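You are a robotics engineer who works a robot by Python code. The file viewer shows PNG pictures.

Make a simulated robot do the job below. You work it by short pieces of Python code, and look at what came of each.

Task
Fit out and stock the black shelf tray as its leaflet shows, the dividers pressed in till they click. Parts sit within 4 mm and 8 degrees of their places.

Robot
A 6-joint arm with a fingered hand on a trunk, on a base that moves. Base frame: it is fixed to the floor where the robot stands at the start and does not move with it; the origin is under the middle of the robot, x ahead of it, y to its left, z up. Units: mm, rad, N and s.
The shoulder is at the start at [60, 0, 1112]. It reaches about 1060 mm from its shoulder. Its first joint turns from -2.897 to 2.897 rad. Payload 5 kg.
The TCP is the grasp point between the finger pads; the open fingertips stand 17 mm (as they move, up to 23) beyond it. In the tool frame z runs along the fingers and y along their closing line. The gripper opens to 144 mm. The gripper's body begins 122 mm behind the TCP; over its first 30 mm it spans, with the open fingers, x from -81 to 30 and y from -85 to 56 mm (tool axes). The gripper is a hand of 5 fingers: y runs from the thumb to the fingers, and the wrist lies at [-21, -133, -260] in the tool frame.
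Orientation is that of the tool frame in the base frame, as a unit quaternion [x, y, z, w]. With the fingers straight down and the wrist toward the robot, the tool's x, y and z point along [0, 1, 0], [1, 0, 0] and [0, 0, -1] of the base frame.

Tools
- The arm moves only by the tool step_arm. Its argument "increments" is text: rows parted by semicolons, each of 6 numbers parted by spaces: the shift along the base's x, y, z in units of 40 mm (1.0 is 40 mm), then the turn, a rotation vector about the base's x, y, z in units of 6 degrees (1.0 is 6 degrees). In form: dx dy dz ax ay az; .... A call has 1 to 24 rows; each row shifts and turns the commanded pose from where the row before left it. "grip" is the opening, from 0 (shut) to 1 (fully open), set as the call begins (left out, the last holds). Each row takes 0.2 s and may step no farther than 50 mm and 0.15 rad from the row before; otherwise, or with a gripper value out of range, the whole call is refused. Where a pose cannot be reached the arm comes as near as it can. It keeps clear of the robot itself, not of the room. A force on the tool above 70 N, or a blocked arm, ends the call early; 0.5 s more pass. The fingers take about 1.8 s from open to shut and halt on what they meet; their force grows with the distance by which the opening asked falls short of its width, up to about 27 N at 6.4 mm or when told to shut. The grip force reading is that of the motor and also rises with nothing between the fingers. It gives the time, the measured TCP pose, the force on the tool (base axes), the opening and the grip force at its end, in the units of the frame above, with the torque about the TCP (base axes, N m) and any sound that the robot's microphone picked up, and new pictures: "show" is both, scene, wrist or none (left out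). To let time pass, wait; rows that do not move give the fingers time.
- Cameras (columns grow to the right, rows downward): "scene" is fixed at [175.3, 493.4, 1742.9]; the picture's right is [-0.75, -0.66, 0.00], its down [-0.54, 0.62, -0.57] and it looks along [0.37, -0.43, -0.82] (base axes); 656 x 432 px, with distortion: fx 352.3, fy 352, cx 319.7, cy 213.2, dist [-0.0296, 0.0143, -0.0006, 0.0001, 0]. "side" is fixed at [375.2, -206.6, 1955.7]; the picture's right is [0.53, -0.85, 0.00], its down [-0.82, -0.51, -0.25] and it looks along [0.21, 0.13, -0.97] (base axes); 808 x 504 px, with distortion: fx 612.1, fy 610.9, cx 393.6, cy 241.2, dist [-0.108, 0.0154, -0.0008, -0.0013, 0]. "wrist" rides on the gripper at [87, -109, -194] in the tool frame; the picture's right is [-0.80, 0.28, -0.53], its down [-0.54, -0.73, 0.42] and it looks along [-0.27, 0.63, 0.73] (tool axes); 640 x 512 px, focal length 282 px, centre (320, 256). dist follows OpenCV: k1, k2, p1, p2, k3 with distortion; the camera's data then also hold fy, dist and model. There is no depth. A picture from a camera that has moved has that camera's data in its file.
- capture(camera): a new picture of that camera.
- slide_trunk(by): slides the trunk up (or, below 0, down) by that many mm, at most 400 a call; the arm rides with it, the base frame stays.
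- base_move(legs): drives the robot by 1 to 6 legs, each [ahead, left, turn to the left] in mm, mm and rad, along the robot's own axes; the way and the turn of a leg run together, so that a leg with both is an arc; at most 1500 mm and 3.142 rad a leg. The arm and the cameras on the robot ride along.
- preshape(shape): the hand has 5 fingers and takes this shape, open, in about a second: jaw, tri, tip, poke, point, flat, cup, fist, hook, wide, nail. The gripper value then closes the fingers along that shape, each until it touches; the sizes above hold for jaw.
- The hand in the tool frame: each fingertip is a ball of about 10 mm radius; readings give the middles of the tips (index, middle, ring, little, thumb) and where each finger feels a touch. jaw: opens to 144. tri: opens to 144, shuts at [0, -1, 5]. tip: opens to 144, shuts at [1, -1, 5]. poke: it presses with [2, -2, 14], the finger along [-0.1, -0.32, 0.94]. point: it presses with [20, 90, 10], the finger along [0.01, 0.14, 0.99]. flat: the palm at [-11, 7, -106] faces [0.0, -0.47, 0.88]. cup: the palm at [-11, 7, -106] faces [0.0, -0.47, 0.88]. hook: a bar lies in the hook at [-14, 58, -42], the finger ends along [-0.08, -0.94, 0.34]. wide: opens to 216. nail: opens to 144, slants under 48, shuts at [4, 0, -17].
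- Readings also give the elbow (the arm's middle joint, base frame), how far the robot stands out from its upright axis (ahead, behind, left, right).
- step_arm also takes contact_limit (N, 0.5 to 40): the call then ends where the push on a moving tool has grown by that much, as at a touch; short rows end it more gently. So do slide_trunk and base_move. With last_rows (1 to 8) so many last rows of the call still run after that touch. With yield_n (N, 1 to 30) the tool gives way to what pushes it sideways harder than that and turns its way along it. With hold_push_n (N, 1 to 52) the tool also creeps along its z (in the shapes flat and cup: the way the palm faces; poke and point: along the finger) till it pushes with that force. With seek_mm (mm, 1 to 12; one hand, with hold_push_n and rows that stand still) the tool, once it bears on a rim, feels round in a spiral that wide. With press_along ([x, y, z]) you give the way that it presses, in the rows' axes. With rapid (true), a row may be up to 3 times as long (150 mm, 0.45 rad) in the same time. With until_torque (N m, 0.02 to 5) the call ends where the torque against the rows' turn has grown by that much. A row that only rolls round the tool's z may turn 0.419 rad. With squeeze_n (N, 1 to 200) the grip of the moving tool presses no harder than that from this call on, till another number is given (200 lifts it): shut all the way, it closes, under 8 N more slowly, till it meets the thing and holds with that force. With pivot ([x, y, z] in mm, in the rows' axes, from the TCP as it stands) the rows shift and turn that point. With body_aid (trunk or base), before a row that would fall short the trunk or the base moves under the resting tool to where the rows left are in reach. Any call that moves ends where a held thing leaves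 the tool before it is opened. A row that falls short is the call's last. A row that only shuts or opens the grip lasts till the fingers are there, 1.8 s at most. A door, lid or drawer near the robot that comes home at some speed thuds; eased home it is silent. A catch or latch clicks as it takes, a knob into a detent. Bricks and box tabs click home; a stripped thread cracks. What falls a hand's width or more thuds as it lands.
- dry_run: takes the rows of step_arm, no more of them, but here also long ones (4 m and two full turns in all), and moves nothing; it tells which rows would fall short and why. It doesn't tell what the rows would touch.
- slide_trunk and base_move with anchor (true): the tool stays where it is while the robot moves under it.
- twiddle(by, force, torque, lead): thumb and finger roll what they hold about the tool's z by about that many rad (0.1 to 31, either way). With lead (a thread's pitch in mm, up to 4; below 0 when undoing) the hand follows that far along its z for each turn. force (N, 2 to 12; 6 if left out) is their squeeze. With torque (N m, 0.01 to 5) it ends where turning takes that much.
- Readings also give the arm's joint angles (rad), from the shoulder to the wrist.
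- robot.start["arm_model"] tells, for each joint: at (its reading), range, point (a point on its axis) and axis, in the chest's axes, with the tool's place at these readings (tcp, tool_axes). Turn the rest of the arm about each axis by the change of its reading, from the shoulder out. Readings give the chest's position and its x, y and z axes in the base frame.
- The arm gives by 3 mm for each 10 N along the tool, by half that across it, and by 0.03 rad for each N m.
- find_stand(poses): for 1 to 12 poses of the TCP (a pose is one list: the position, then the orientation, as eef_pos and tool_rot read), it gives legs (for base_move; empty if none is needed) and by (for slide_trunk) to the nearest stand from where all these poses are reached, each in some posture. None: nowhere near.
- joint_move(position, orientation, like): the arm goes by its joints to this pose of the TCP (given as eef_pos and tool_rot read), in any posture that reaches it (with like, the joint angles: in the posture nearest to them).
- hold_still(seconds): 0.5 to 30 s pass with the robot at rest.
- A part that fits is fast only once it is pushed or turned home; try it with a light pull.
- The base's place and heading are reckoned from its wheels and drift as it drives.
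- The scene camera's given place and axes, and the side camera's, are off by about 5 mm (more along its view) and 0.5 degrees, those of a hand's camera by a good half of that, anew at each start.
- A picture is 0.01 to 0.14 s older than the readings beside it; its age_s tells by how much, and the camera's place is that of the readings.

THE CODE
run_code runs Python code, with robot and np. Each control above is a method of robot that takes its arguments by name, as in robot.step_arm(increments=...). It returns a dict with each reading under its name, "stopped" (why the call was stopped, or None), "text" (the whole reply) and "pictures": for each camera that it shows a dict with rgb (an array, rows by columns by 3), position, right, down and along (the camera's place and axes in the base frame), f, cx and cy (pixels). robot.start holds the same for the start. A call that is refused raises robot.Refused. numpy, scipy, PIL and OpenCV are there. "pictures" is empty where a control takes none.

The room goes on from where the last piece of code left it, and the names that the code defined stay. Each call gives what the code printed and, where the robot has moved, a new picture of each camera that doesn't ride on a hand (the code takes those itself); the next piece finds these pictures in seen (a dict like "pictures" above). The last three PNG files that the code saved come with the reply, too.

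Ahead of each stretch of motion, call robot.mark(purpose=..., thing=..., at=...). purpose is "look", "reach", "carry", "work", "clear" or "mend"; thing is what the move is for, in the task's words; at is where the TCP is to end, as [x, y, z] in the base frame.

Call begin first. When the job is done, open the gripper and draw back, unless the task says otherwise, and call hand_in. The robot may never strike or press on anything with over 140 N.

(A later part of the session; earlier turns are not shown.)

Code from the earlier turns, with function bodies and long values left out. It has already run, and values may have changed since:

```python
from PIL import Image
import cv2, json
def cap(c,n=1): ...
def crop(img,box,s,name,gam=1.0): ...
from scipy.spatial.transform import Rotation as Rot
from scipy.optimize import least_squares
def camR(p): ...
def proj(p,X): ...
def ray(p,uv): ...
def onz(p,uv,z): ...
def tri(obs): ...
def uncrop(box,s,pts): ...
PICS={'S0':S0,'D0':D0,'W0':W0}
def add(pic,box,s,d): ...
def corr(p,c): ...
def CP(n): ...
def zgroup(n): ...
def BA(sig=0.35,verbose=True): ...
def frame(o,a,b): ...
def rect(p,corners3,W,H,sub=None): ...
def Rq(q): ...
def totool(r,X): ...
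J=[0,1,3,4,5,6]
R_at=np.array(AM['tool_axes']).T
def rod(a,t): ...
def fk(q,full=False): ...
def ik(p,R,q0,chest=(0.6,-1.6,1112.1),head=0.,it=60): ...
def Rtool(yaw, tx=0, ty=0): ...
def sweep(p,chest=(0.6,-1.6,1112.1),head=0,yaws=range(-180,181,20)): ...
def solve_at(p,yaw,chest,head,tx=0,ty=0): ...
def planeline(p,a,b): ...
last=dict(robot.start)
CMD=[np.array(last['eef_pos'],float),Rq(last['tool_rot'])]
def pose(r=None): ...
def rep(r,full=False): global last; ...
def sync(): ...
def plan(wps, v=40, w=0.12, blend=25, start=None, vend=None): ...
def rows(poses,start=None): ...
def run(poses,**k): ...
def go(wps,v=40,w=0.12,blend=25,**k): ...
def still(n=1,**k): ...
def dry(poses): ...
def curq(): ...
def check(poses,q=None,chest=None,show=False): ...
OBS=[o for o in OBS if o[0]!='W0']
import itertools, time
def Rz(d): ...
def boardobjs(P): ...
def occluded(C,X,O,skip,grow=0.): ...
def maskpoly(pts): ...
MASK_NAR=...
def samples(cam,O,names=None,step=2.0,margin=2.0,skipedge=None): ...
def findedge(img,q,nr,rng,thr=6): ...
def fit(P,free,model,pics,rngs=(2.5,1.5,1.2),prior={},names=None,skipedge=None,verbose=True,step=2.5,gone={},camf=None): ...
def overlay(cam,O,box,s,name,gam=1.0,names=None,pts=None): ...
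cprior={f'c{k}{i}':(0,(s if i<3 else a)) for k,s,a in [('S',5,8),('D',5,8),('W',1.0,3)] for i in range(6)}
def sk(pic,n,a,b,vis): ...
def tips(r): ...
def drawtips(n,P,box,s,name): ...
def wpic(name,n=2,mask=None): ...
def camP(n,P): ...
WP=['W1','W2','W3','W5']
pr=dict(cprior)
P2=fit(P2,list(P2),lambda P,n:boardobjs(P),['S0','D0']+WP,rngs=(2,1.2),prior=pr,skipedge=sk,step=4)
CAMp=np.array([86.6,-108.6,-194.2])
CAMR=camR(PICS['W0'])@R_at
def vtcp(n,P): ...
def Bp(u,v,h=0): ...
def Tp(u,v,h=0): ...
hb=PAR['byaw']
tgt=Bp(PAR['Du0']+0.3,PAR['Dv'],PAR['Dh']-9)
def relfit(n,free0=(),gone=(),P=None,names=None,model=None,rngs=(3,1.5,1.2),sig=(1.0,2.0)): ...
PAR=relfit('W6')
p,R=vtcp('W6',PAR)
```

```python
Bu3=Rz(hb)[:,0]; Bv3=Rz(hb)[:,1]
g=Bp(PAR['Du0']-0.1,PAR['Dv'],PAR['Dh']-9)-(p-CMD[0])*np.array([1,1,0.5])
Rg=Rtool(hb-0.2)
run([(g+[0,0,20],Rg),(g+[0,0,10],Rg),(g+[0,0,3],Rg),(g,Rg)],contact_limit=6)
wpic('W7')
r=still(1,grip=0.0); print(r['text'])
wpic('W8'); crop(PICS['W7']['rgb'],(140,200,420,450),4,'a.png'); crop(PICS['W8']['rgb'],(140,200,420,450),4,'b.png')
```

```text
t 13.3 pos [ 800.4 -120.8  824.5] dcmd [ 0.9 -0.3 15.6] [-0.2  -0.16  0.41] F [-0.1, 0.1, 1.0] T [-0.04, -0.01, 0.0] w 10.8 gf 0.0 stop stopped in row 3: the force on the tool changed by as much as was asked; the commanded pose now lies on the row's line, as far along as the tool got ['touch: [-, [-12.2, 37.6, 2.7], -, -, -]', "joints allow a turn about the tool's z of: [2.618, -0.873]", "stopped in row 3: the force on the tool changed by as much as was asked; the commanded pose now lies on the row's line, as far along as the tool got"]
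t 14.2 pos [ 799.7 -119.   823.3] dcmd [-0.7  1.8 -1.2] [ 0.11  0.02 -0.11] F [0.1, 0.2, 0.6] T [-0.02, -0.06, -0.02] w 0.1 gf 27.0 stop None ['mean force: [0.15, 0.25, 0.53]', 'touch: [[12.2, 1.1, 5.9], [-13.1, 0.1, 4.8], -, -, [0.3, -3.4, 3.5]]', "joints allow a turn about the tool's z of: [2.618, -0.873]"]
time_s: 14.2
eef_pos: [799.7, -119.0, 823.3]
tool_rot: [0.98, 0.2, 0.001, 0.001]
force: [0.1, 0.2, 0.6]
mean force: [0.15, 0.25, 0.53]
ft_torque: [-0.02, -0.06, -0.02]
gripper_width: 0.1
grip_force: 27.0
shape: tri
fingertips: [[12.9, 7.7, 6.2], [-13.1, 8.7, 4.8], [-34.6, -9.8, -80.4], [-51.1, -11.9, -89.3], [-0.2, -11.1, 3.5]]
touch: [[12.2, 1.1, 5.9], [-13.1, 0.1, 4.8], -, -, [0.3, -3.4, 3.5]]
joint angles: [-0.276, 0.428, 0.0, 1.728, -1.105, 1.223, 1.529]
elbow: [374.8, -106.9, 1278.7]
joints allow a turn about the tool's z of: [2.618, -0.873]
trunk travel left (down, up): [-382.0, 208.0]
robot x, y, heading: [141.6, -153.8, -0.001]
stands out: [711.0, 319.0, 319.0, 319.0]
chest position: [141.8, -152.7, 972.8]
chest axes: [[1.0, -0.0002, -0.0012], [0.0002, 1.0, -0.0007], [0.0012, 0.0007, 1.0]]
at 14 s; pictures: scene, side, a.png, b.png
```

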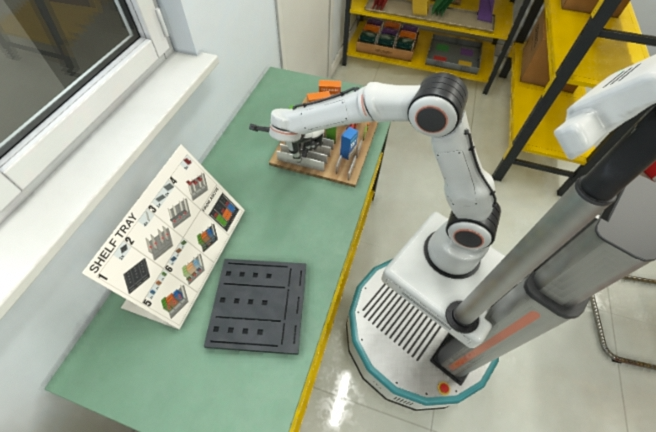

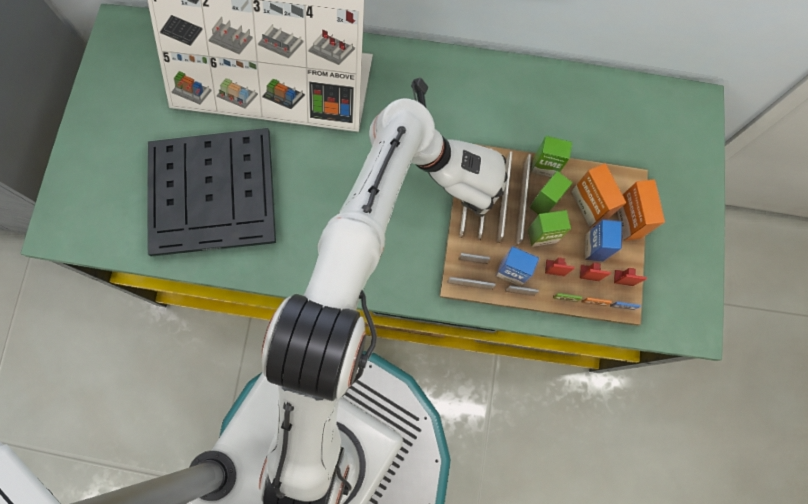

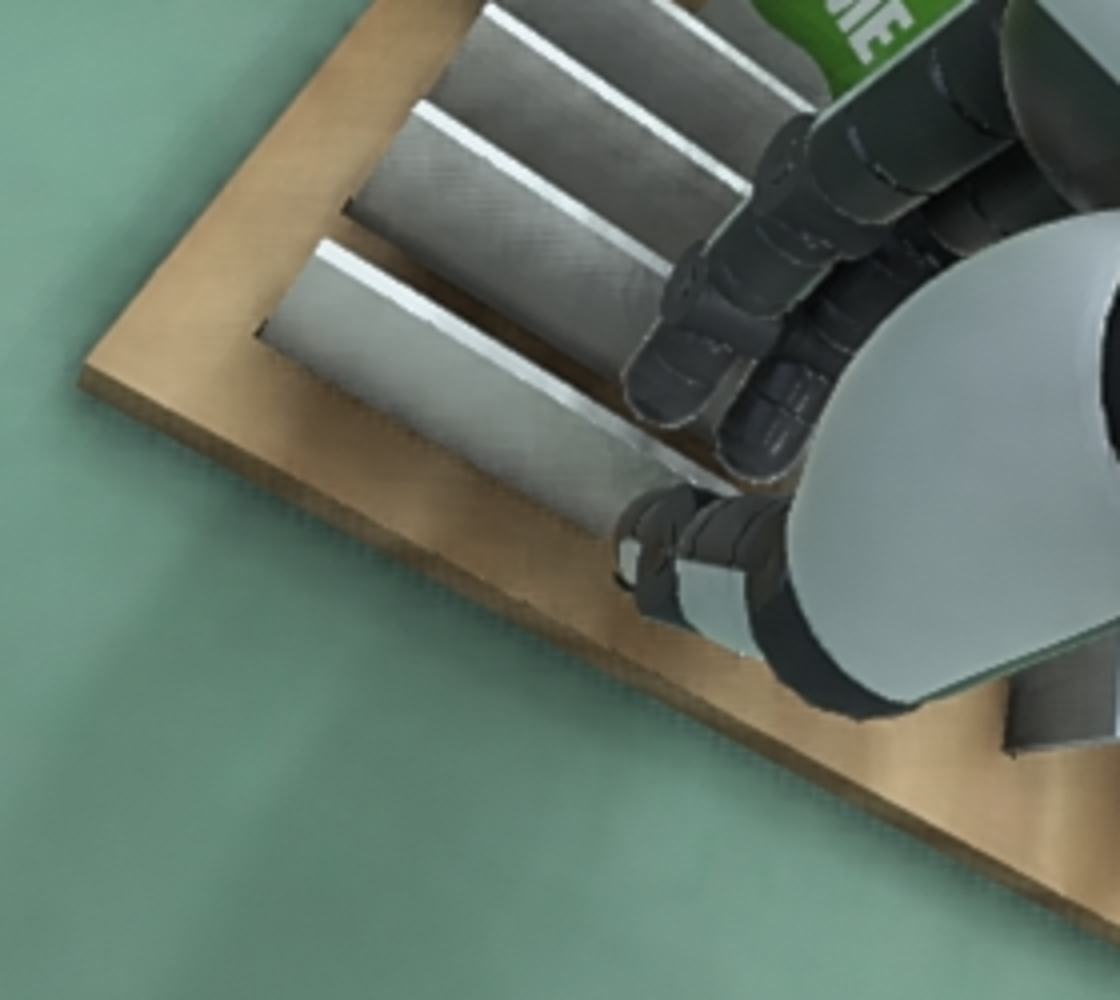

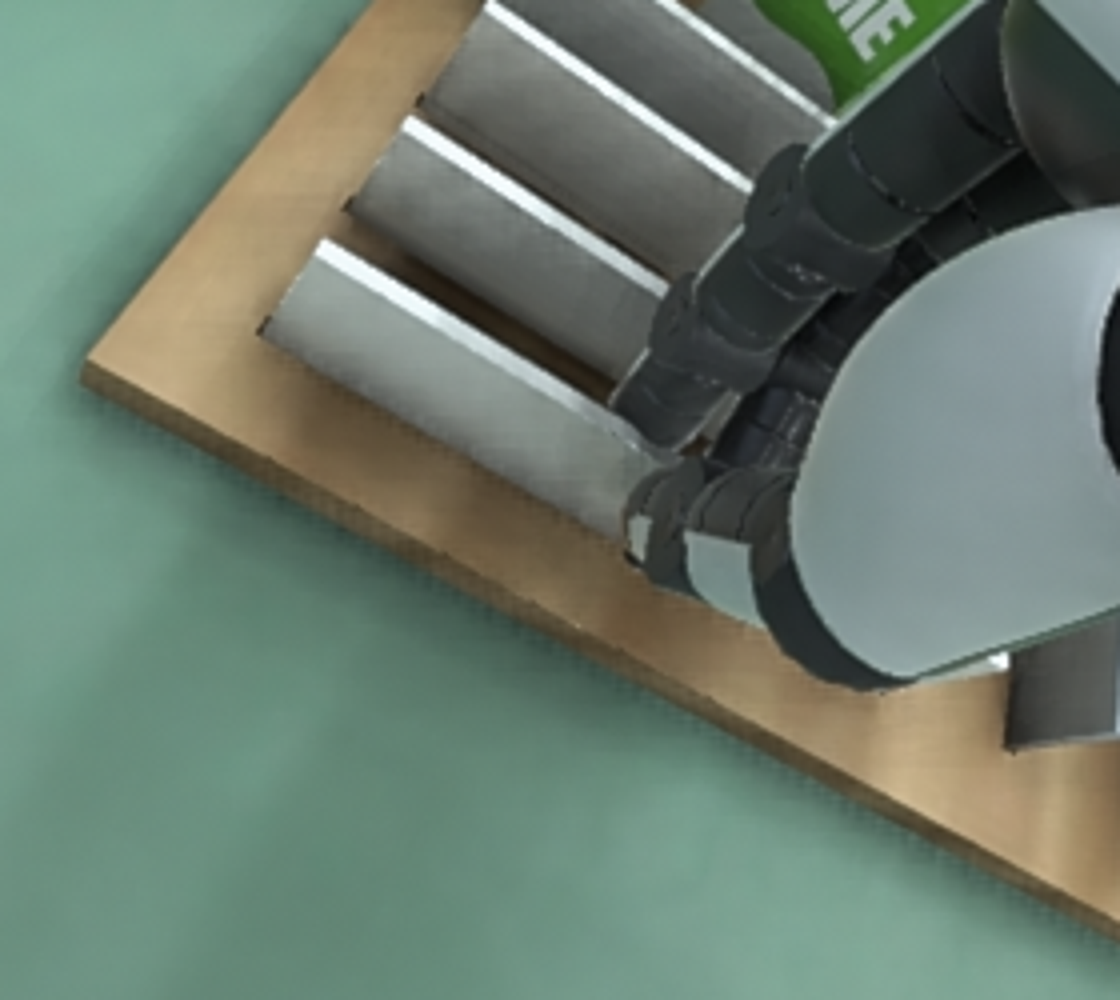

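```python
def toolcam(n=None):
    c=dict(position=CAMp,right=CAMR[0],down=CAMR[1],along=CAMR[2],f=281.5,cx=320.,cy=256.)
    c=corr(c,np.array([PAR[f'cW{i}']/(1 if i<3 else 1000) for i in range(6)]))
    if n: c.update({k:PICS[n][k] for k in ('rgb','f32','mask')})
    return c
def onplane(cam,uv,ax,val):
    v=ray(cam,uv); t=(val-cam['position'][ax])/v[:,ax]; return cam['position']+v*t[:,None]
TC=toolcam()
print('index',onplane(TC,uncrop((140,200),4,[(667,385),(725,310),(810,190),(1020,60)]),0,12).round())
print('middle',onplane(TC,uncrop((140,200),4,[(762,438),(810,350),(880,270)]),0,-13).round())
print('thumb',onplane(TC,uncrop((140,200),4,[(670,540),(700,560),(830,610)]),0,0).round())
for n in ['W7','W8']:
    PAR=relfit(n,names=['board','D2','D3','G1','G2','O1','O2']); p,R=vtcp(n,PAR); print(p,(Bp(PAR['Du0'],PAR['Dv'],PAR['Dh'])-p)@R,(Bp(PAR['Du1'],PAR['Dv'],PAR['Dh'])-p)@R)
overlay(camP('W8',PAR),boardobjs(PAR),(140,200,420,450),5,'a.png',names=['D0','D1','D2','board'])
s=cap('scene',4); crop(s['rgb'],(245,90,345,180),12,'b.png',0.7)
s=cap('side',4); crop(s['rgb'],(420,130,560,260),9,'c.png')
```

```text
index [[ 12.  16.   8.]
 [ 12.  30.  -8.]
 [ 12.  53. -30.]
 [ 12.  44. -94.]]
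middle [[-13.  17.   6.]
 [-13.  37.  -4.]
 [-13.  51. -25.]]
thumb [[  0. -16.   6.]
 [  0. -24. -10.]
 [  0. -42. -58.]]
fit: [('W7', 673, 0.17)]
[ 800.97 -120.44  824.95] [-0.37  0.32  6.14] [-0.52 38.32  6.3 ]
fit: [('W8', 675, 0.18)]
[ 800.57 -119.75  824.87] [-0.27  1.13  6.06] [-0.41 39.13  6.16]
at 14 s; pictures: a.png, b.png, c.png
```

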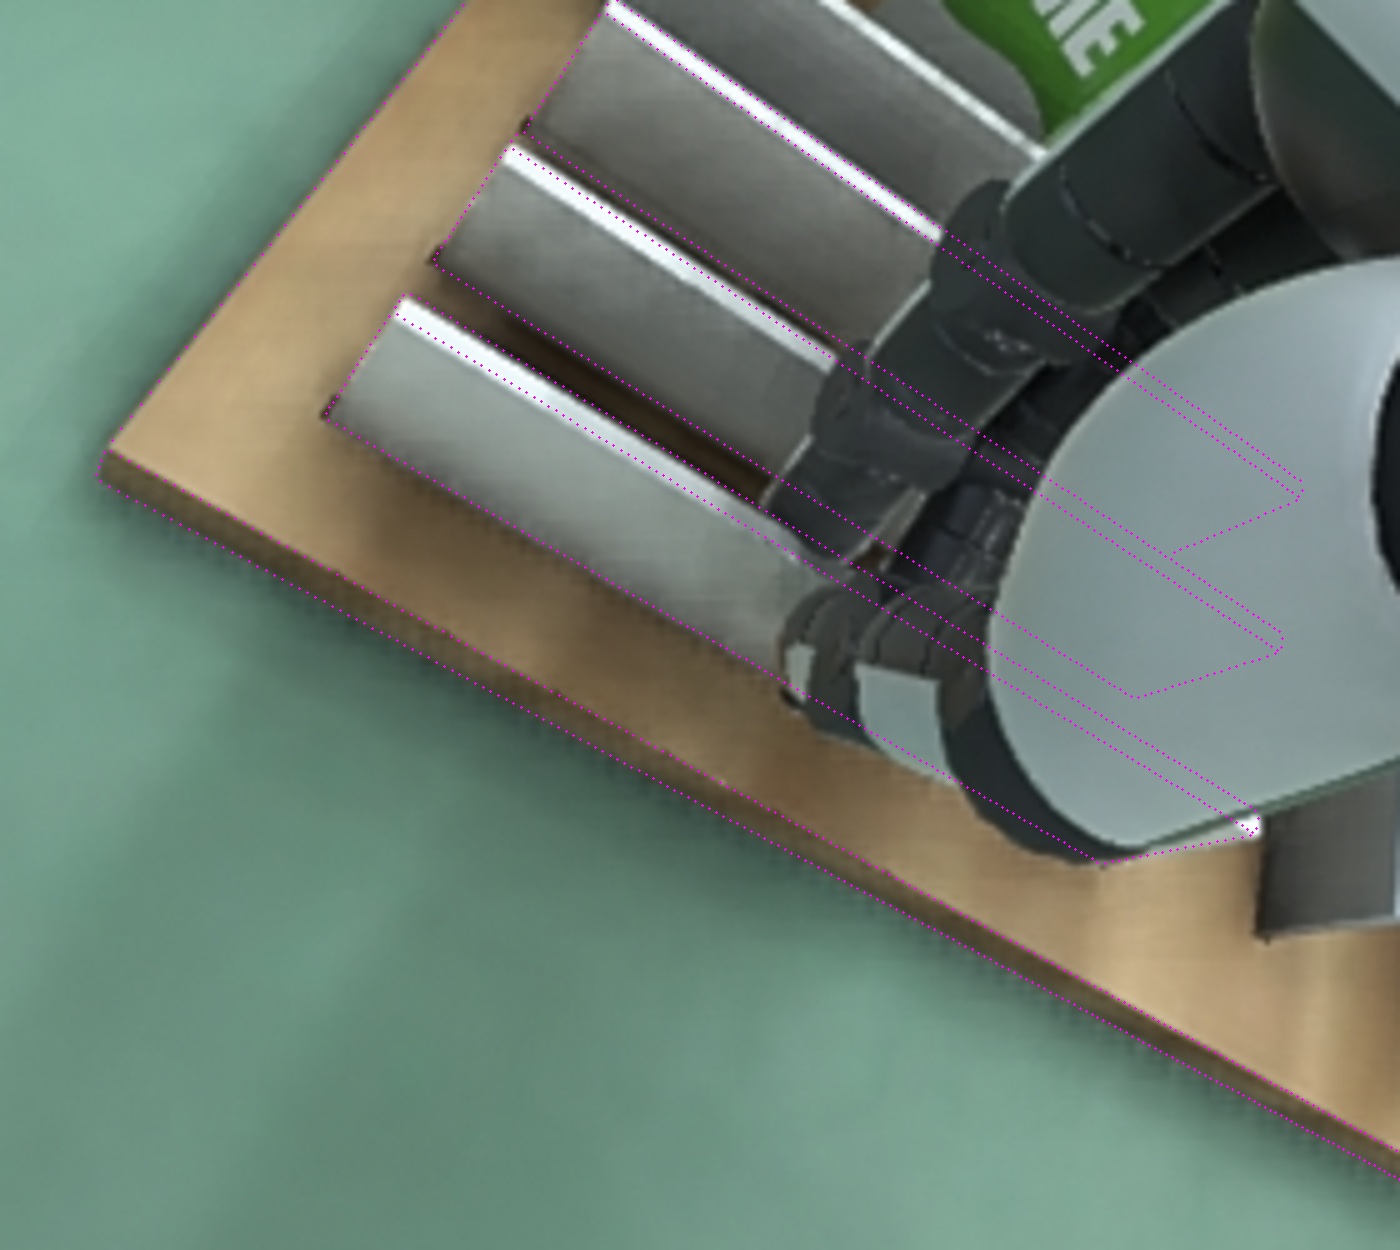

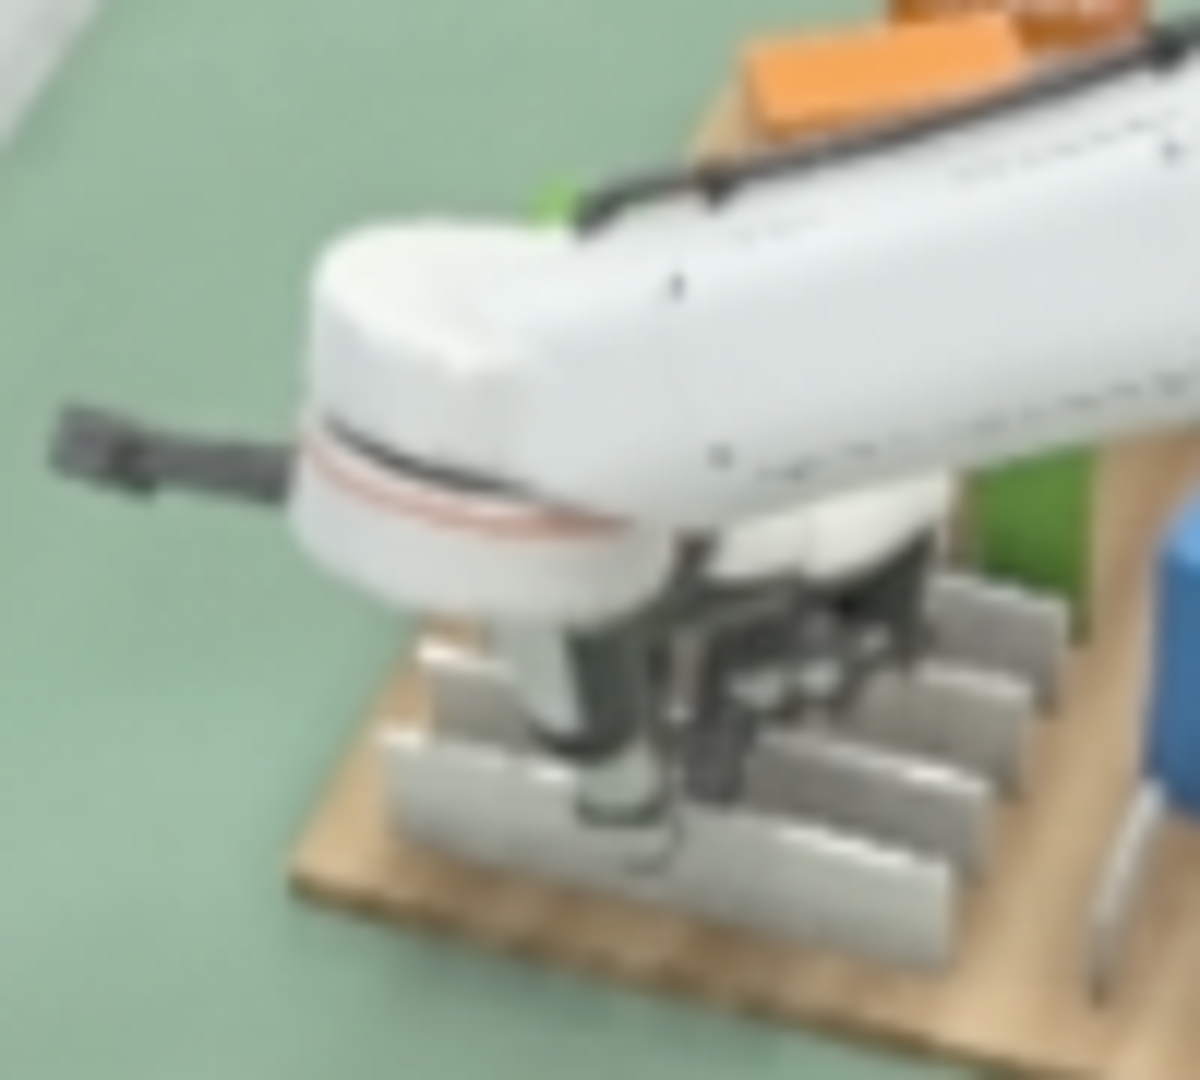

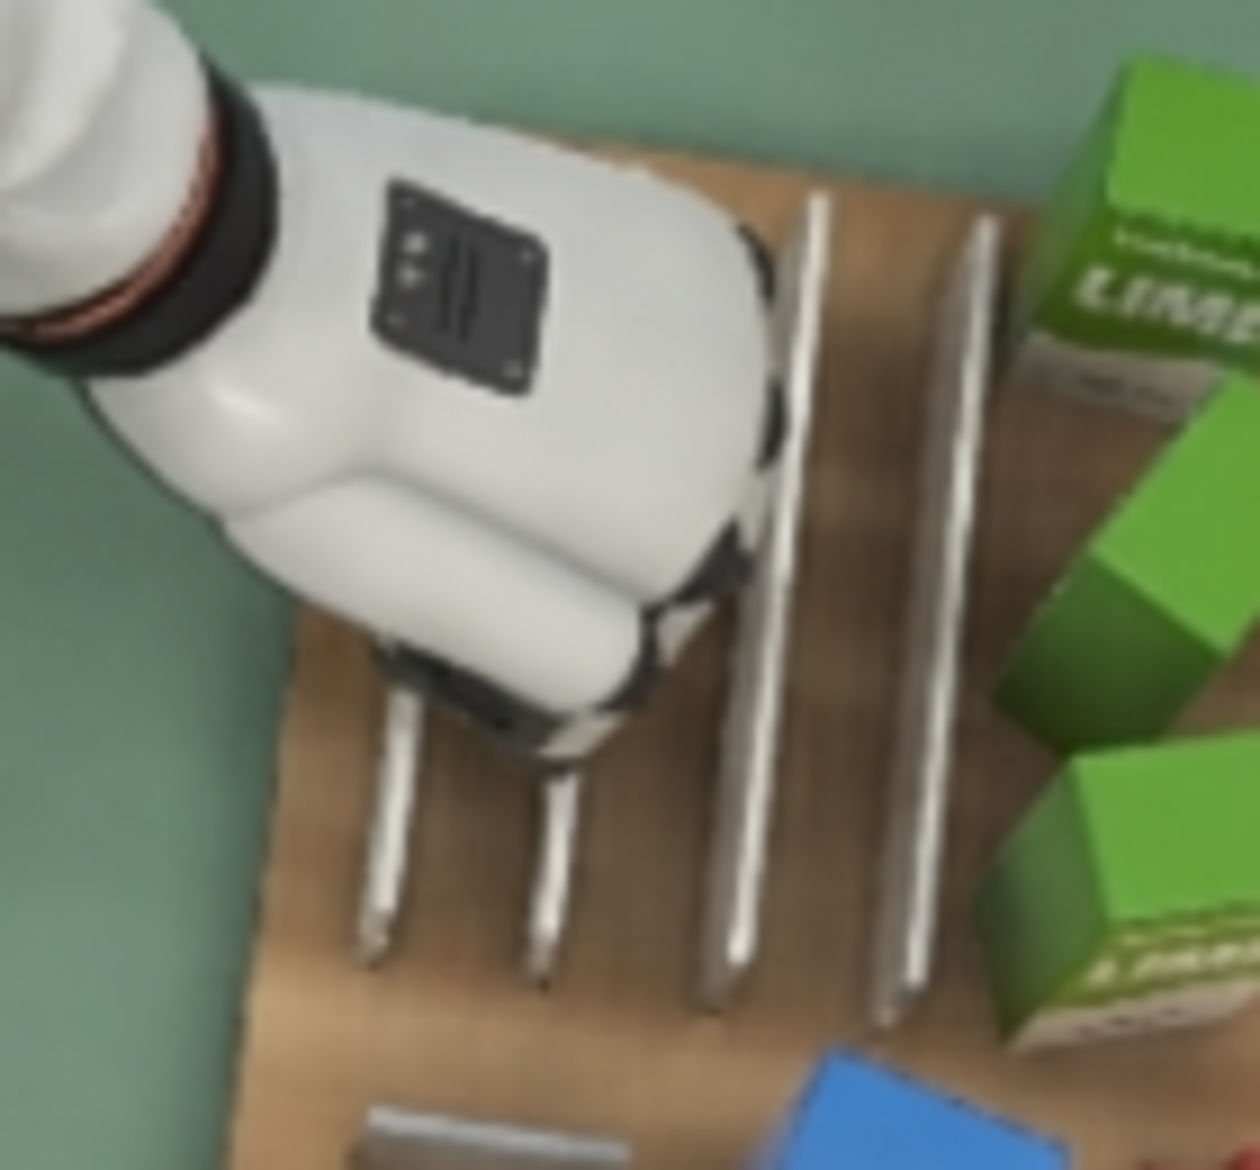

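```python
WP=['W1','W2','W3','W5','W6']
P2=dict(PAR); pr=dict(cprior)
for n in WP:
    for i in range(6): pr[f'e{n}_{i}']=(0,0.15 if i<3 else 0.3)
for i,m in enumerate([0.0,-0.9,-4.4]): pr[f'cW{i}']=(m,0.1); P2[f'cW{i}']=m
for i in range(3): pr[f'cW{i+3}']=(0,0.5)
P2['bz']+=3.3; P2['tz']+=3.3
free=[k for k in P2 if not k.startswith(('eW7','eW8'))]
P2=fit(P2,free,lambda P,n:boardobjs(P),['S0','D0']+WP,rngs=(3,2,1.2),prior=pr,skipedge=sk,step=4.5)
print({k:round(float(v),2) for k,v in P2.items()})
PAR=P2; hb=PAR['byaw']; ht=PAR['tyaw']; Bu3=Rz(hb)[:,0]; Bv3=Rz(hb)[:,1]
for n in ['W7','W8']:
    PAR=relfit(n,names=['board','D2','D3','G1','G2','O1','O2']); p,R=vtcp(n,PAR); print(p,(Bp(PAR['Du0'],PAR['Dv'],PAR['Dh'])-p)@R,(Bp(PAR['Du1'],PAR['Dv'],PAR['Dh'])-p)@R)
drawtips('W5',PAR,(270,250,380,370),7,'a.png')
```

```text
fit: [('S0', 288, 0.21), ('D0', 593, 0.21), ('W1', 751, 0.15), ('W2', 849, 0.1), ('W3', 534, 0.1), ('W5', 533, 0.11), ('W6', 582, 0.15)]
{'bx': 593.13, 'by': -179.82, 'byaw': -67.18, 'bW': 400.7, 'bH': 330.59, 'bz': 775.85, 'bt': 15.08, 'Dv': 215.5, 'Dl': 180.24, 'Dt': -0.01, 'Dh': 45.42, 'Du0': 27.26, 'Du1': 65.35, 'Du2': 103.43, 'Du3': 141.49, 'Fh': 39.3, 'Ft': 4.02, 'Fu0': 55.16, 'Fv0': 80.12, 'Fl0': 55.88, 'Fu1': 55.02, 'Fv1': 30.02, 'Fl1': 87.19, 'Fu2': 155.43, 'Fv2': 30.05, 'Ph': 69.8, 'Pw': 40.27, 'Pt': 5.02, 'Pv': 77.82, 'Pu0': 220.05, 'Pu1': 289.62, 'Pu2': 359.63, 'Lh': 34.43, 'Lw': 44.09, 'Lt': 4.43, 'Lv': 29.88, 'Lu0': 244.17, 'Lu1': 301.67, 'Lu2': 363.36, 'Gw': 53.06, 'Gd': 36.45, 'Gh': 105.11, 'Ow': 84.79, 'Od': 37.8, 'Oh': 119.17, 'tx': 351.48, 'ty': 368.25, 'tyaw': -52.45, 'tW': 265.57, 'tH': 255.95, 'tz': 774.38, 'tt': 0.4, 'G1x': 940.83, 'G1y': -229.72, 'G1a': -72.57, 'G2x': 868.11, 'G2y': -265.52, 'G2a': -9.59, 'G3x': 805.78, 'G3y': -294.16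, 'G3a': -49.97, 'B1x': 707.08, 'B1y': -277.83, 'B1a': -82.69, 'B2x': 839.7, 'B2y': -397.46, 'B2a': 25.44, 'O1x': 913.46, 'O1y': -347.09, 'O1a': 53.62, 'O2x': 929.99, 'O2y': -431.43, 'O2a': 37.94, 'cS0': 6.01, 'cS1': -7.68, 'cS2': -2.88, 'cS3': 10.39, 'cS4': 2.11, 'cS5': 6.89, 'cD0': 5.35, 'cD1': -4.59, 'cD2': -10.97, 'cD3': 3.02, 'cD4': 2.18, 'cD5': -12.64, 'cW0': -0.02, 'cW1': -0.89, 'cW2': -4.41, 'cW3': 1.43, 'cW4': 1.81, 'cW5': 1.15, 'eW1_0': -0.18, 'eW1_1': 0.04, 'eW1_2': 0.14, 'eW1_3': 0.08, 'eW1_4': 0.21, 'eW1_5': 0.78, 'eW2_0': 0.06, 'eW2_1': 0.22, 'eW2_2': 0.01, 'eW2_3': 0.68, 'eW2_4': 0.78, 'eW2_5': 0.07, 'eW3_0': 0.01, 'eW3_1': -0.28, 'eW3_2': 0.75, 'eW3_3': -0.22, 'eW3_4': -1.2, 'eW3_5': -0.16, 'eW5_0': -0.96, 'eW5_1': -0.35, 'eW5_2': -0.64, 'eW5_3': 0.59, 'eW5_4': 0.16, 'eW5_5': -0.72, 'eW6_0': 0.71, 'eW6_1': 0.18, 'eW6_2': -0.7, 'eW6_3': -0.64, 'eW6_4': -0.15, 'eW6_5': 0.35, 'eW7_0': 0.44, 'eW7_1': -0.84, 'eW7_2': -0.36, 'eW7_3': -0.55, 'eW7_4': 3.05, 'eW7_5': 0.04, 'eW8_0': 0.33, 'eW8_1': -0.86, 'eW8_2': -0.42, 'eW8_3': -0.53, 'eW8_4': 2.68, 'eW8_5': 0.33}
fit: [('W7', 676, 0.18)]
[ 801.51 -120.71  824.15] [0.5  0.9  2.88] [ 0.27 38.99  3.04]
fit: [('W8', 676, 0.17)]
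[ 801.08 -120.02  824.05] [0.61 1.71 2.78] [ 0.39 39.8   2.88]
at 14 s; pictures: a.png
```

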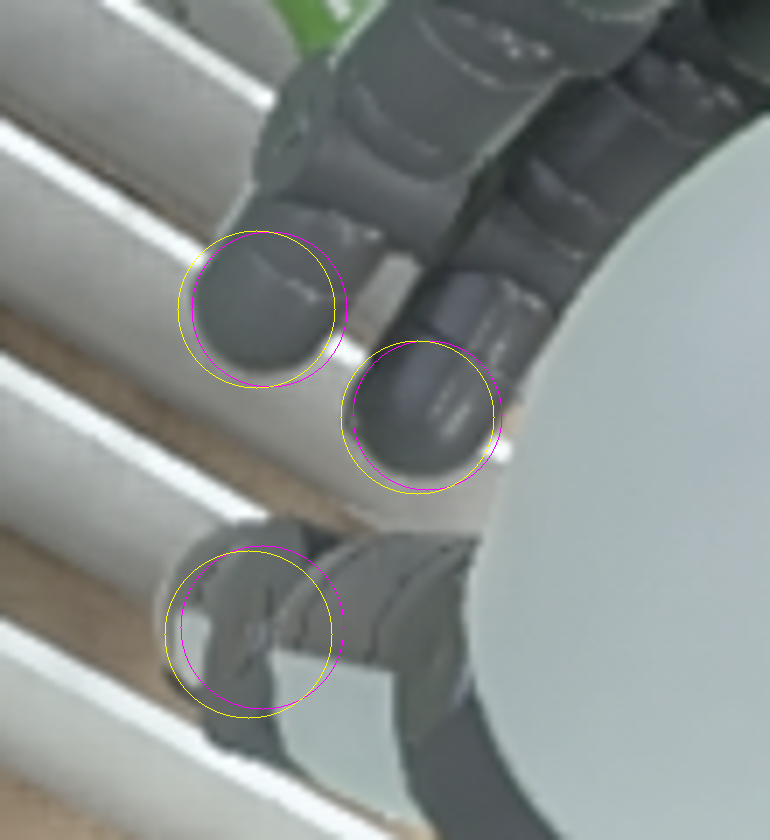

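```python
FIX=dict(bW=400.,bH=330.,Dv=215.,Dl=180.,Dt=4.2,Du0=25.,Du1=63.,Du2=101.,Du3=139.,Ft=4.,Fu0=55.,Fv0=80.,Fl0=56.,Fu1=55.,Fv1=30.,Fu2=155.,Fv2=30.,Pw=40.,Pt=5.,Lw=48.,Lt=4.,Lv=30.,Pu0=220.,Pu1=290.,Pu2=360.,Lu0=245.,Lu1=303.,Lu2=361.)
P2=dict(PAR); P2.update(FIX)
# tray features relative to the tray's centre line / front edge
P2.update(tW=259.,tH=249.,tt=12.,tz=776.,sA=115.,sB=49.,sv=144.8,sl=181.5,sw=5.,fv=44.7,fl0=57.,fl1=88.5,lv=12.7,ll=49.,hv=106.8,hp=40.,hs=14.,lane=82.)
def trayobjs(P):
    Rt=Rz(P['tyaw']); o=np.array([P['tx'],P['ty'],P['tz']]); c=P['tW']/2; O={}
    O['tray']=(o+Rt@np.array([c,P['tH']/2,-P['tt']/2]),Rt,np.array([P['tW'],P['tH'],P['tt']])/2)
    def fl(u,v,w,d): return (o+Rt@np.array([c+u,v,0]),Rt,np.array([w/2,d/2,0]))
    for i,u in enumerate([-P['sA'],-P['sB'],P['sB'],P['sA']]): O[f'sd{i}']=fl(u,P['sv'],P['sw'],P['sl'])
    for i in range(3):
        u=(i-1)*P['lane']; O[f'sf{i}']=fl(u,P['fv'],P['fl1'] if i==1 else P['fl0'],P['sw']); O[f'sl{i}']=fl(u,P['lv'],P['ll'],P['sw'])
        for j in range(4): O[f'sh{i}{j}']=fl(u,P['hv']+j*P['hp'],P['hs'],P['hs'])
    return O
def allobjs(P,n=None):
    O=boardobjs(P); O.update(trayobjs(P)); return O
# tray from point observations with the present fixed cameras
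def traypts(P):
    O=trayobjs(P); d={}
    for i,l in enumerate('LMR'):
        for j in range(4): d[f'h{l}{j}']=O[f'sh{i}{j}'][0]
    for i in range(4):
        c,R,h=O[f'sd{i}']; d[f'd{i}b']=c+R[:,1]*h[1]; d[f'd{i}f']=c-R[:,1]*h[1]
    return d
def ptres(P):
    d=traypts(P); return np.concatenate([proj(camP(p,P),d[k])[0]-uv for p,k,uv in OBS if k in d and p in('S0','D0')])
def sk(pic,n,a,b,vis):
    if n[0] in 'DFPL' and (a[2]==-1 and b[2]==-1): return True
    if n[0] in 'DFPLs' and pic[0]!='W' and n[:2]!='sh': return True
    if n[0]=='P' and not (a[2]==1 and b[2]==1) and not (a[1]==-1 and b[1]==-1): return True
    if n in('tray','board') and a[2]==-1 and b[2]==-1 and pic[0]!='W': return True
    return False
ks=['tx','ty','tyaw']
s=least_squares(lambda x:ptres({**P2,**dict(zip(ks,x))}),[P2[k] for k in ks]); P2.update(zip(ks,s.x)); print(s.x,np.abs(s.fun).mean())
free=[k for k in P2 if not k.startswith(('eW7','eW8')) and k not in FIX and k not in ('tW','tH','tt','sA','sB','sv','sl','sw','fv','fl0','fl1','lv','ll','hv','hp','hs','lane')]
P2=fit(P2,free,allobjs,['S0','D0']+WP,rngs=(1.5,1.2),prior=pr,skipedge=sk,step=3.5)
print({k:round(float(v),2) for k,v in P2.items() if k in free}, np.abs(ptres(P2)).mean())
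PAR=P2; hb=PAR['byaw']; ht=PAR['tyaw']; Bu3=Rz(hb)[:,0]; Bv3=Rz(hb)[:,1]
for n in ['W7','W8']:
    PAR=relfit(n,names=['board','D2','D3','G1','G2','O1','O2'],rngs=(1.5,1.2)); p,R=vtcp(n,PAR); print(p,(Bp(PAR['Du0'],PAR['Dv'],PAR['Dh'])-p)@R,(Bp(PAR['Du1'],PAR['Dv'],PAR['Dh'])-p)@R)
overlay(camP('W8',PAR),boardobjs(PAR),(140,200,420,450),5,'a.png',names=['D0','D1','D2','board'])
overlay(camP('D0',PAR),allobjs(PAR),(135,115,290,265),7,'b.png',0.6)
```

```text
[357.04 368.07 -52.34] 0.4055866935290737
fit: [('S0', 322, 0.19), ('D0', 647, 0.17), ('W1', 988, 0.15), ('W2', 1108, 0.12), ('W3', 690, 0.11), ('W5', 702, 0.12), ('W6', 743, 0.13)]
{'bx': 593.06, 'by': -180.19, 'byaw': -67.19, 'bz': 776.63, 'bt': 15.71, 'Dh': 45.32, 'Fh': 39.15, 'Fl1': 87.19, 'Ph': 69.37, 'Pv': 78.07, 'Lh': 34.29, 'Gw': 52.97, 'Gd': 36.4, 'Gh': 104.9, 'Ow': 84.55, 'Od': 37.63, 'Oh': 119.0, 'tx': 357.08, 'ty': 364.41, 'tyaw': -52.41, 'tz': 781.18, 'G1x': 940.07, 'G1y': -230.02, 'G1a': -72.59, 'G2x': 867.44, 'G2y': -265.71, 'G2a': -9.53, 'G3x': 805.37, 'G3y': -294.34, 'G3a': -50.1, 'B1x': 706.77, 'B1y': -277.96, 'B1a': -82.68, 'B2x': 839.17, 'B2y': -397.46, 'B2a': 25.48, 'O1x': 912.81, 'O1y': -346.99, 'O1a': 53.54, 'O2x': 929.21, 'O2y': -431.23, 'O2a': 37.91, 'cS0': -4.36, 'cS1': 2.84, 'cS2': 7.39, 'cS3': 0.86, 'cS4': -6.18, 'cS5': 7.55, 'cD0': 3.67, 'cD1': -1.71, 'cD2': -6.49, 'cD3': 0.72, 'cD4': -0.19, 'cD5': -12.26, 'cW0': 0.01, 'cW1': -0.92, 'cW2': -4.38, 'cW3': 1.37, 'cW4': 1.61, 'cW5': 1.12, 'eW1_0': -0.18, 'eW1_1': -0.08, 'eW1_2': 0.07, 'eW1_3': 0.06, 'eW1_4': 0.36, 'eW1_5': 0.6, 'eW2_0': 0.07, 'eW2_1': 0.31, 'eW2_2': 0.11, 'eW2_3': 0.77, 'eW2_4': 0.49, 'eW2_5': 0.29, 'eW3_0': 0.05, 'eW3_1': -0.13, 'eW3_2': 1.43, 'eW3_3': -0.19, 'eW3_4': -2.07, 'eW3_5': -0.15, 'eW5_0': -0.23, 'eW5_1': -0.3, 'eW5_2':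 -0.24, 'eW5_3': 0.67, 'eW5_4': 0.14, 'eW5_5': -0.82, 'eW6_0': 1.51, 'eW6_1': 0.26, 'eW6_2': -0.4, 'eW6_3': -0.87, 'eW6_4': -0.16, 'eW6_5': 0.11} 0.14450314534505182
fit: [('W7', 674, 0.18)]
[ 801.07 -121.35  824.4 ] [ 0.46 -1.4   2.45] [ 0.22 36.6   2.61]
fit: [('W8', 674, 0.16)]
[ 800.63 -120.65  824.34] [ 0.58 -0.58  2.4 ] [ 0.35 37.42  2.49]
at 14 s; pictures: a.png, b.png
```

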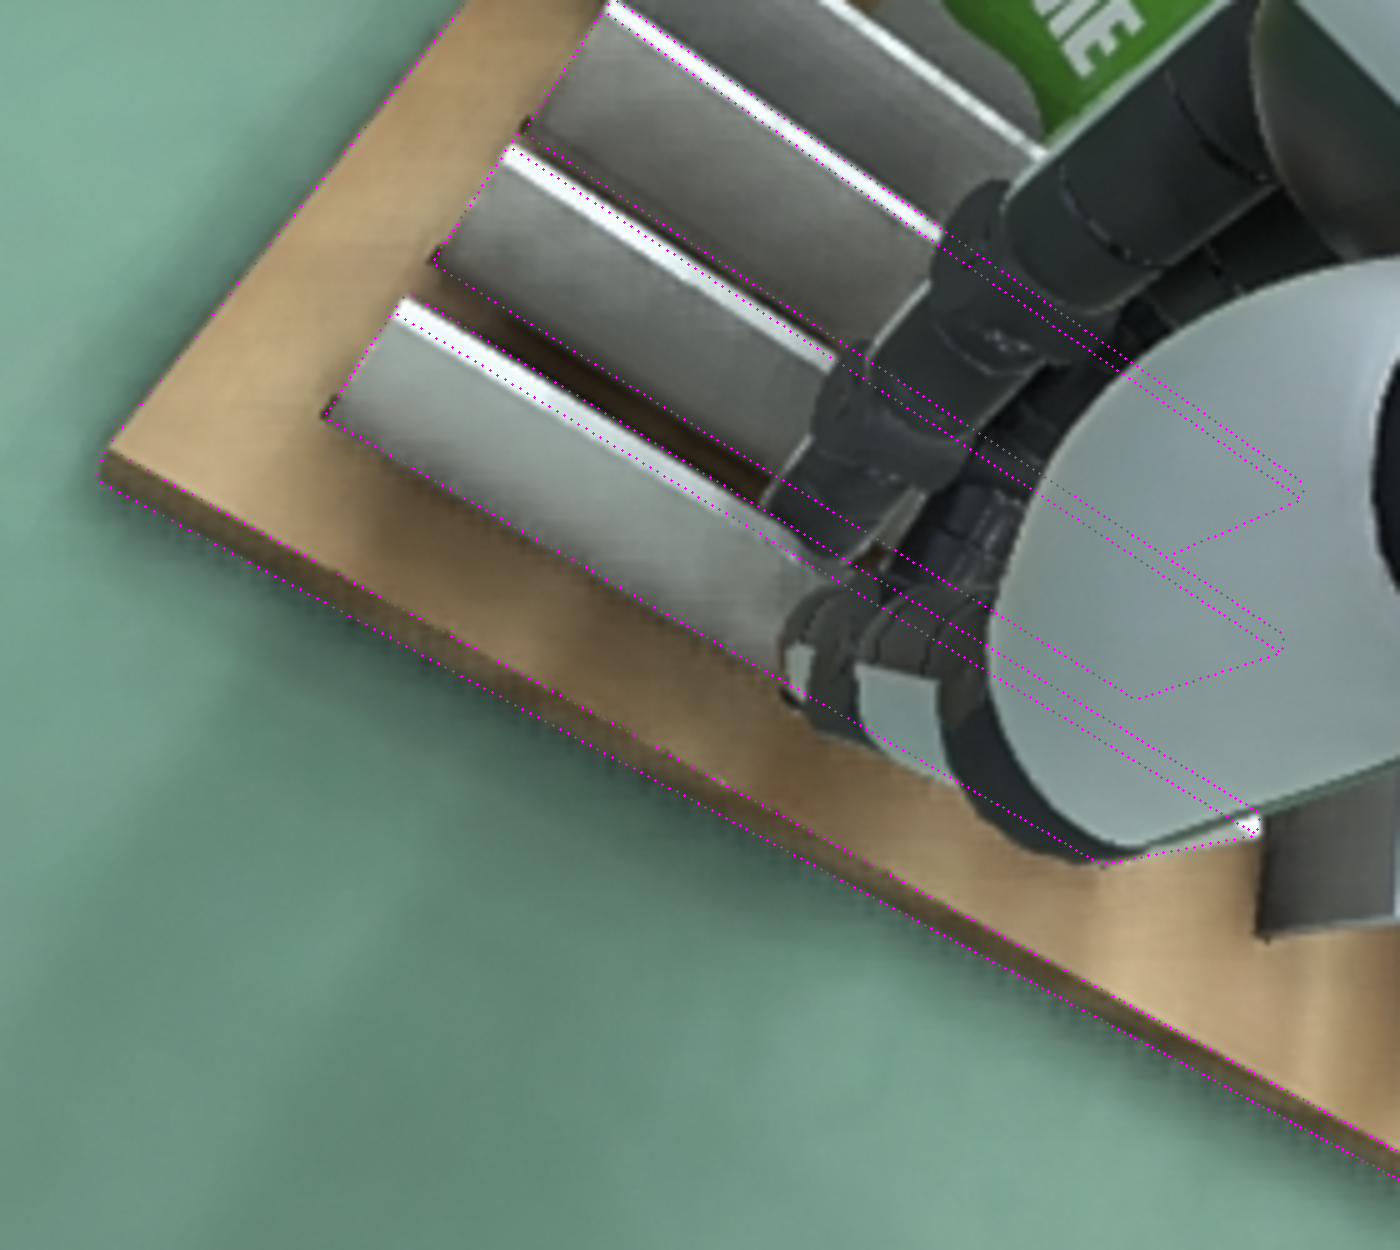

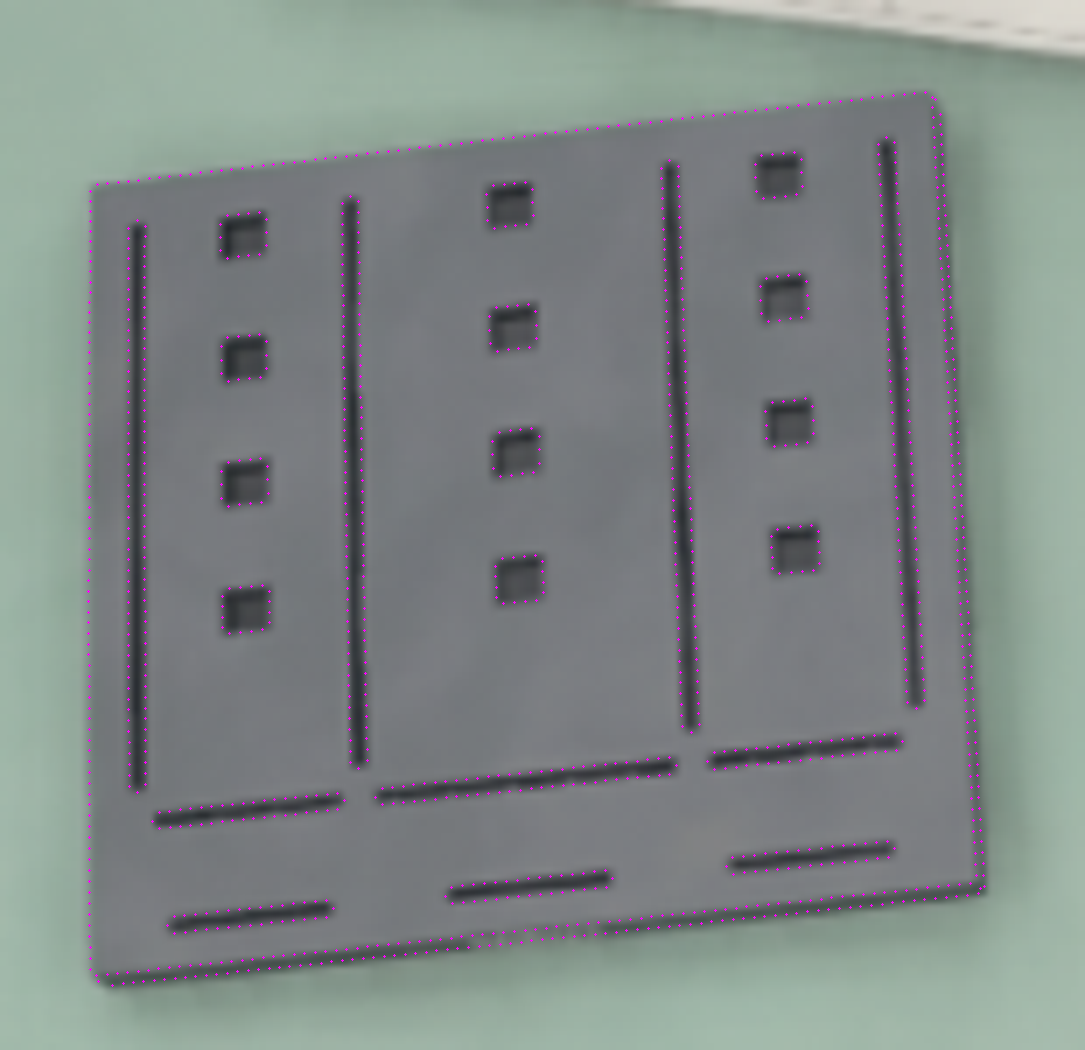

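```python
p,R=vtcp('W8',PAR); pr_,Rr=pose(); print(p-CMD[0],p-pr_)
CMD[0]=p.copy(); CMD[1]=Rtool(hb)@np.eye(3); dR=Rot.from_matrix(R@CMD[1].T).as_rotvec(); print(np.degrees(dR))
g=Bp(25-1.0,215,PAR['Dh']-3.7); Rg=Rtool(hb,-9)
robot.mark(purpose='mend',thing='first divider',at=list(g))
still(1,grip=0.078)
print(last['fingertips'])
r=run([(CMD[0]*0.7+g*0.3,Rtool(hb,-5)),(CMD[0]*0.35+g*0.65,Rg),(g,Rg)],contact_limit=5)
wpic('W9'); PAR=relfit('W9',names=['board','D2','D3','G1','G2','O1','O2']); p,R=vtcp('W9',PAR); print(p-g,last['fingertips'])
crop(PICS['W9']['rgb'],(140,200,420,450),4,'a.png')
```

```text
[ 0.23  0.15 -0.16] [ 0.93 -1.65  1.04]
[-0.09 -0.14  0.34]
t 15.4 pos [ 799.7 -118.9  823.5] dcmd [-0.9  1.7 -0.8] [-0.09 -0.13  0.38] F [-0.8, -0.1, -0.7] T [-0.03, 0.0, -0.03] w 11.7 gf 0.0 stop None ['mean force: [-0.02, -0.3, -0.11]', "joints allow a turn about the tool's z of: [2.618, -0.873]"]
[[11.8, 14.8, 5.5], [-11.7, 15.8, 5.4], [-35.0, -10.2, -78.8], [-52.1, -11.2, -88.4], [-0.1, -16.4, 4.3]]
t 16.4 pos [ 800.  -119.2  818.2] dcmd [-0.6 -0.2 -0. ] [ 0.19  0.2  -0.15] F [-0.3, 0.4, 0.2] T [0.01, 0.0, -0.02] w 11.7 gf 0.1 stop None ["joints allow a turn about the tool's z of: [2.443, -1.047]"]
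fit: [('W9', 642, 0.18)]
[-0.54 -0.2   0.49] [[11.8, 14.8, 5.5], [-11.6, 14.5, 4.8], [-35.0, -10.2, -78.8], [-52.1, -11.2, -88.4], [-0.1, -16.4, 4.3]]
at 16 s; pictures: scene, side, a.png
```

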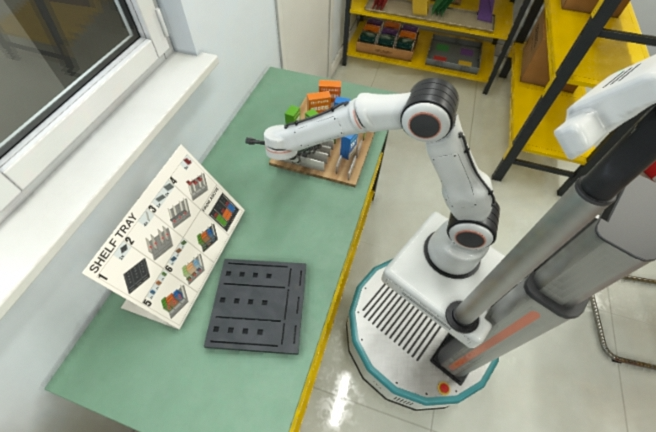

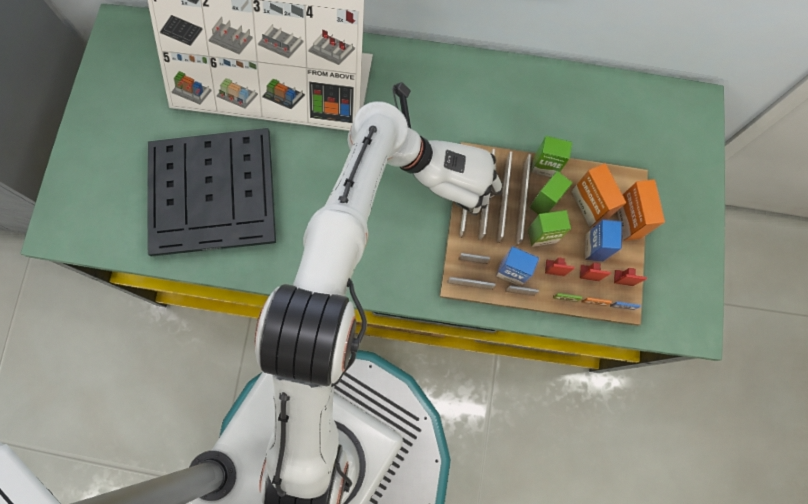

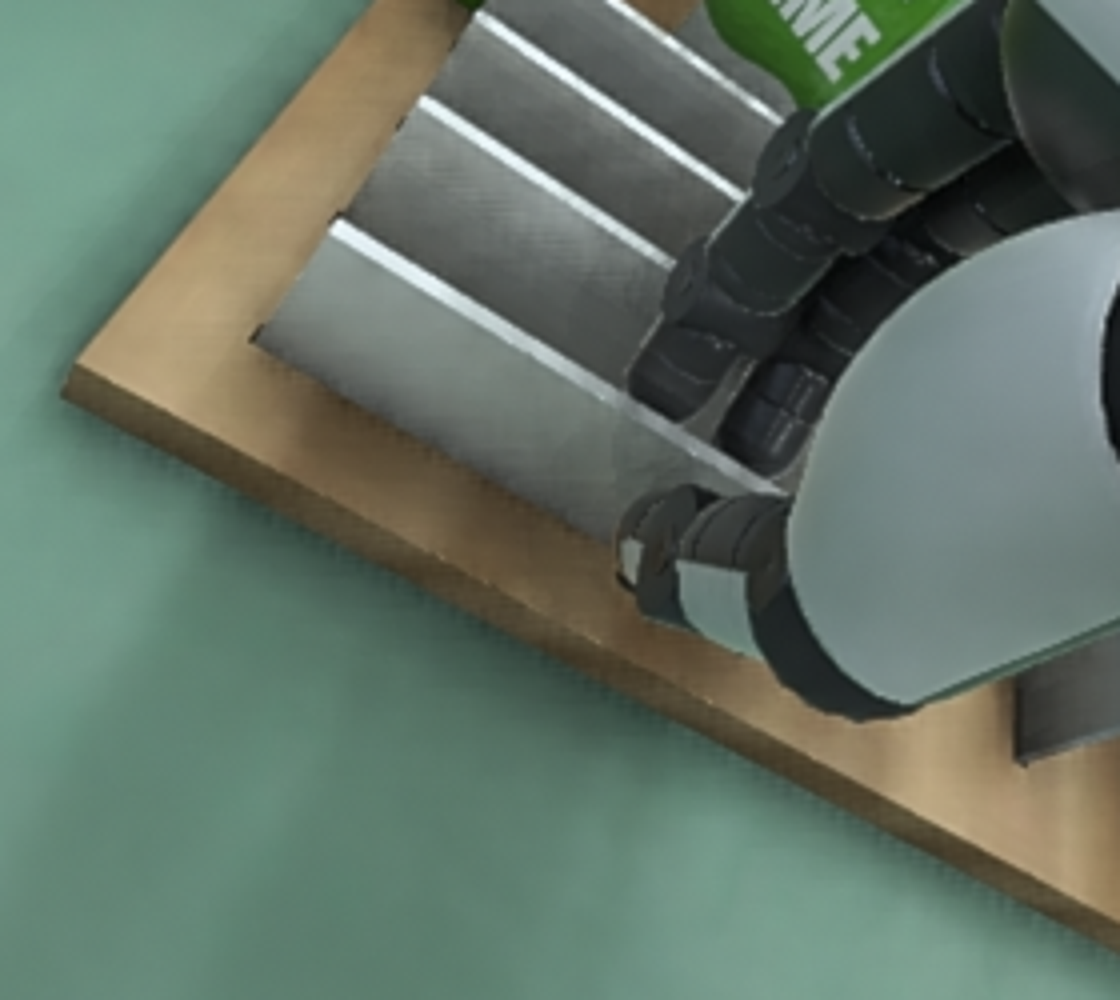

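```python
r=still(1,grip=0.0); print(r['fingertips'])
slot=Tp(129.5-115,144.8,0)
robot.mark(purpose='carry',thing='first divider',at=list(slot+[0,0,42]))
p0=CMD[0].copy()
r=run([(p0+[0,0,h],CMD[1]) for h in (4,11,22,40,60,70)])
print(r['fingertips'])
wpic('W10'); crop(PICS['W10']['rgb'],(140,200,420,450),4,'a.png')
```

```text
t 17.5 pos [ 799.9 -119.   818.4] dcmd [-0.7 -0.   0.2] [ 0.17  0.32 -0.16] F [0.3, 1.0, -1.2] T [0.0, 0.03, 0.01] w 0.4 gf 27.5 stop None ['mean force: [0.14, 0.21, 0.06]', 'touch: [[11.8, 1.5, 4.4], [-11.6, 2.0, 5.6], -, -, [-0.5, -1.6, 4.8]]', "joints allow a turn about the tool's z of: [2.443, -1.047]"]
[[12.4, 10.1, 4.9], [-12.0, 9.4, 6.2], [-34.5, -9.7, -80.8], [-50.1, -11.1, -91.3], [-0.8, -10.1, 3.2]]
t 19.1 pos [ 800.1 -119.8  889.2] dcmd [-0.5 -0.8  1. ] [ 0.19  0.2  -0.15] F [0.2, 0.7, 0.1] T [0.04, 0.03, -0.02] w 0.4 gf 27.0 stop None ['touch: [[14.1, 2.8, 3.9], [-14.6, 2.1, 4.9], -, -, [-0.2, -2.2, 5.0]]', "joints allow a turn about the tool's z of: [1.745, -1.047]"]
[[12.6, 9.3, 5.2], [-13.9, 10.5, 6.8], [-35.8, -6.9, -92.5], [-51.6, -7.2, -99.6], [0.1, -8.9, 4.2]]
at 19 s; pictures: scene, side, a.png
```

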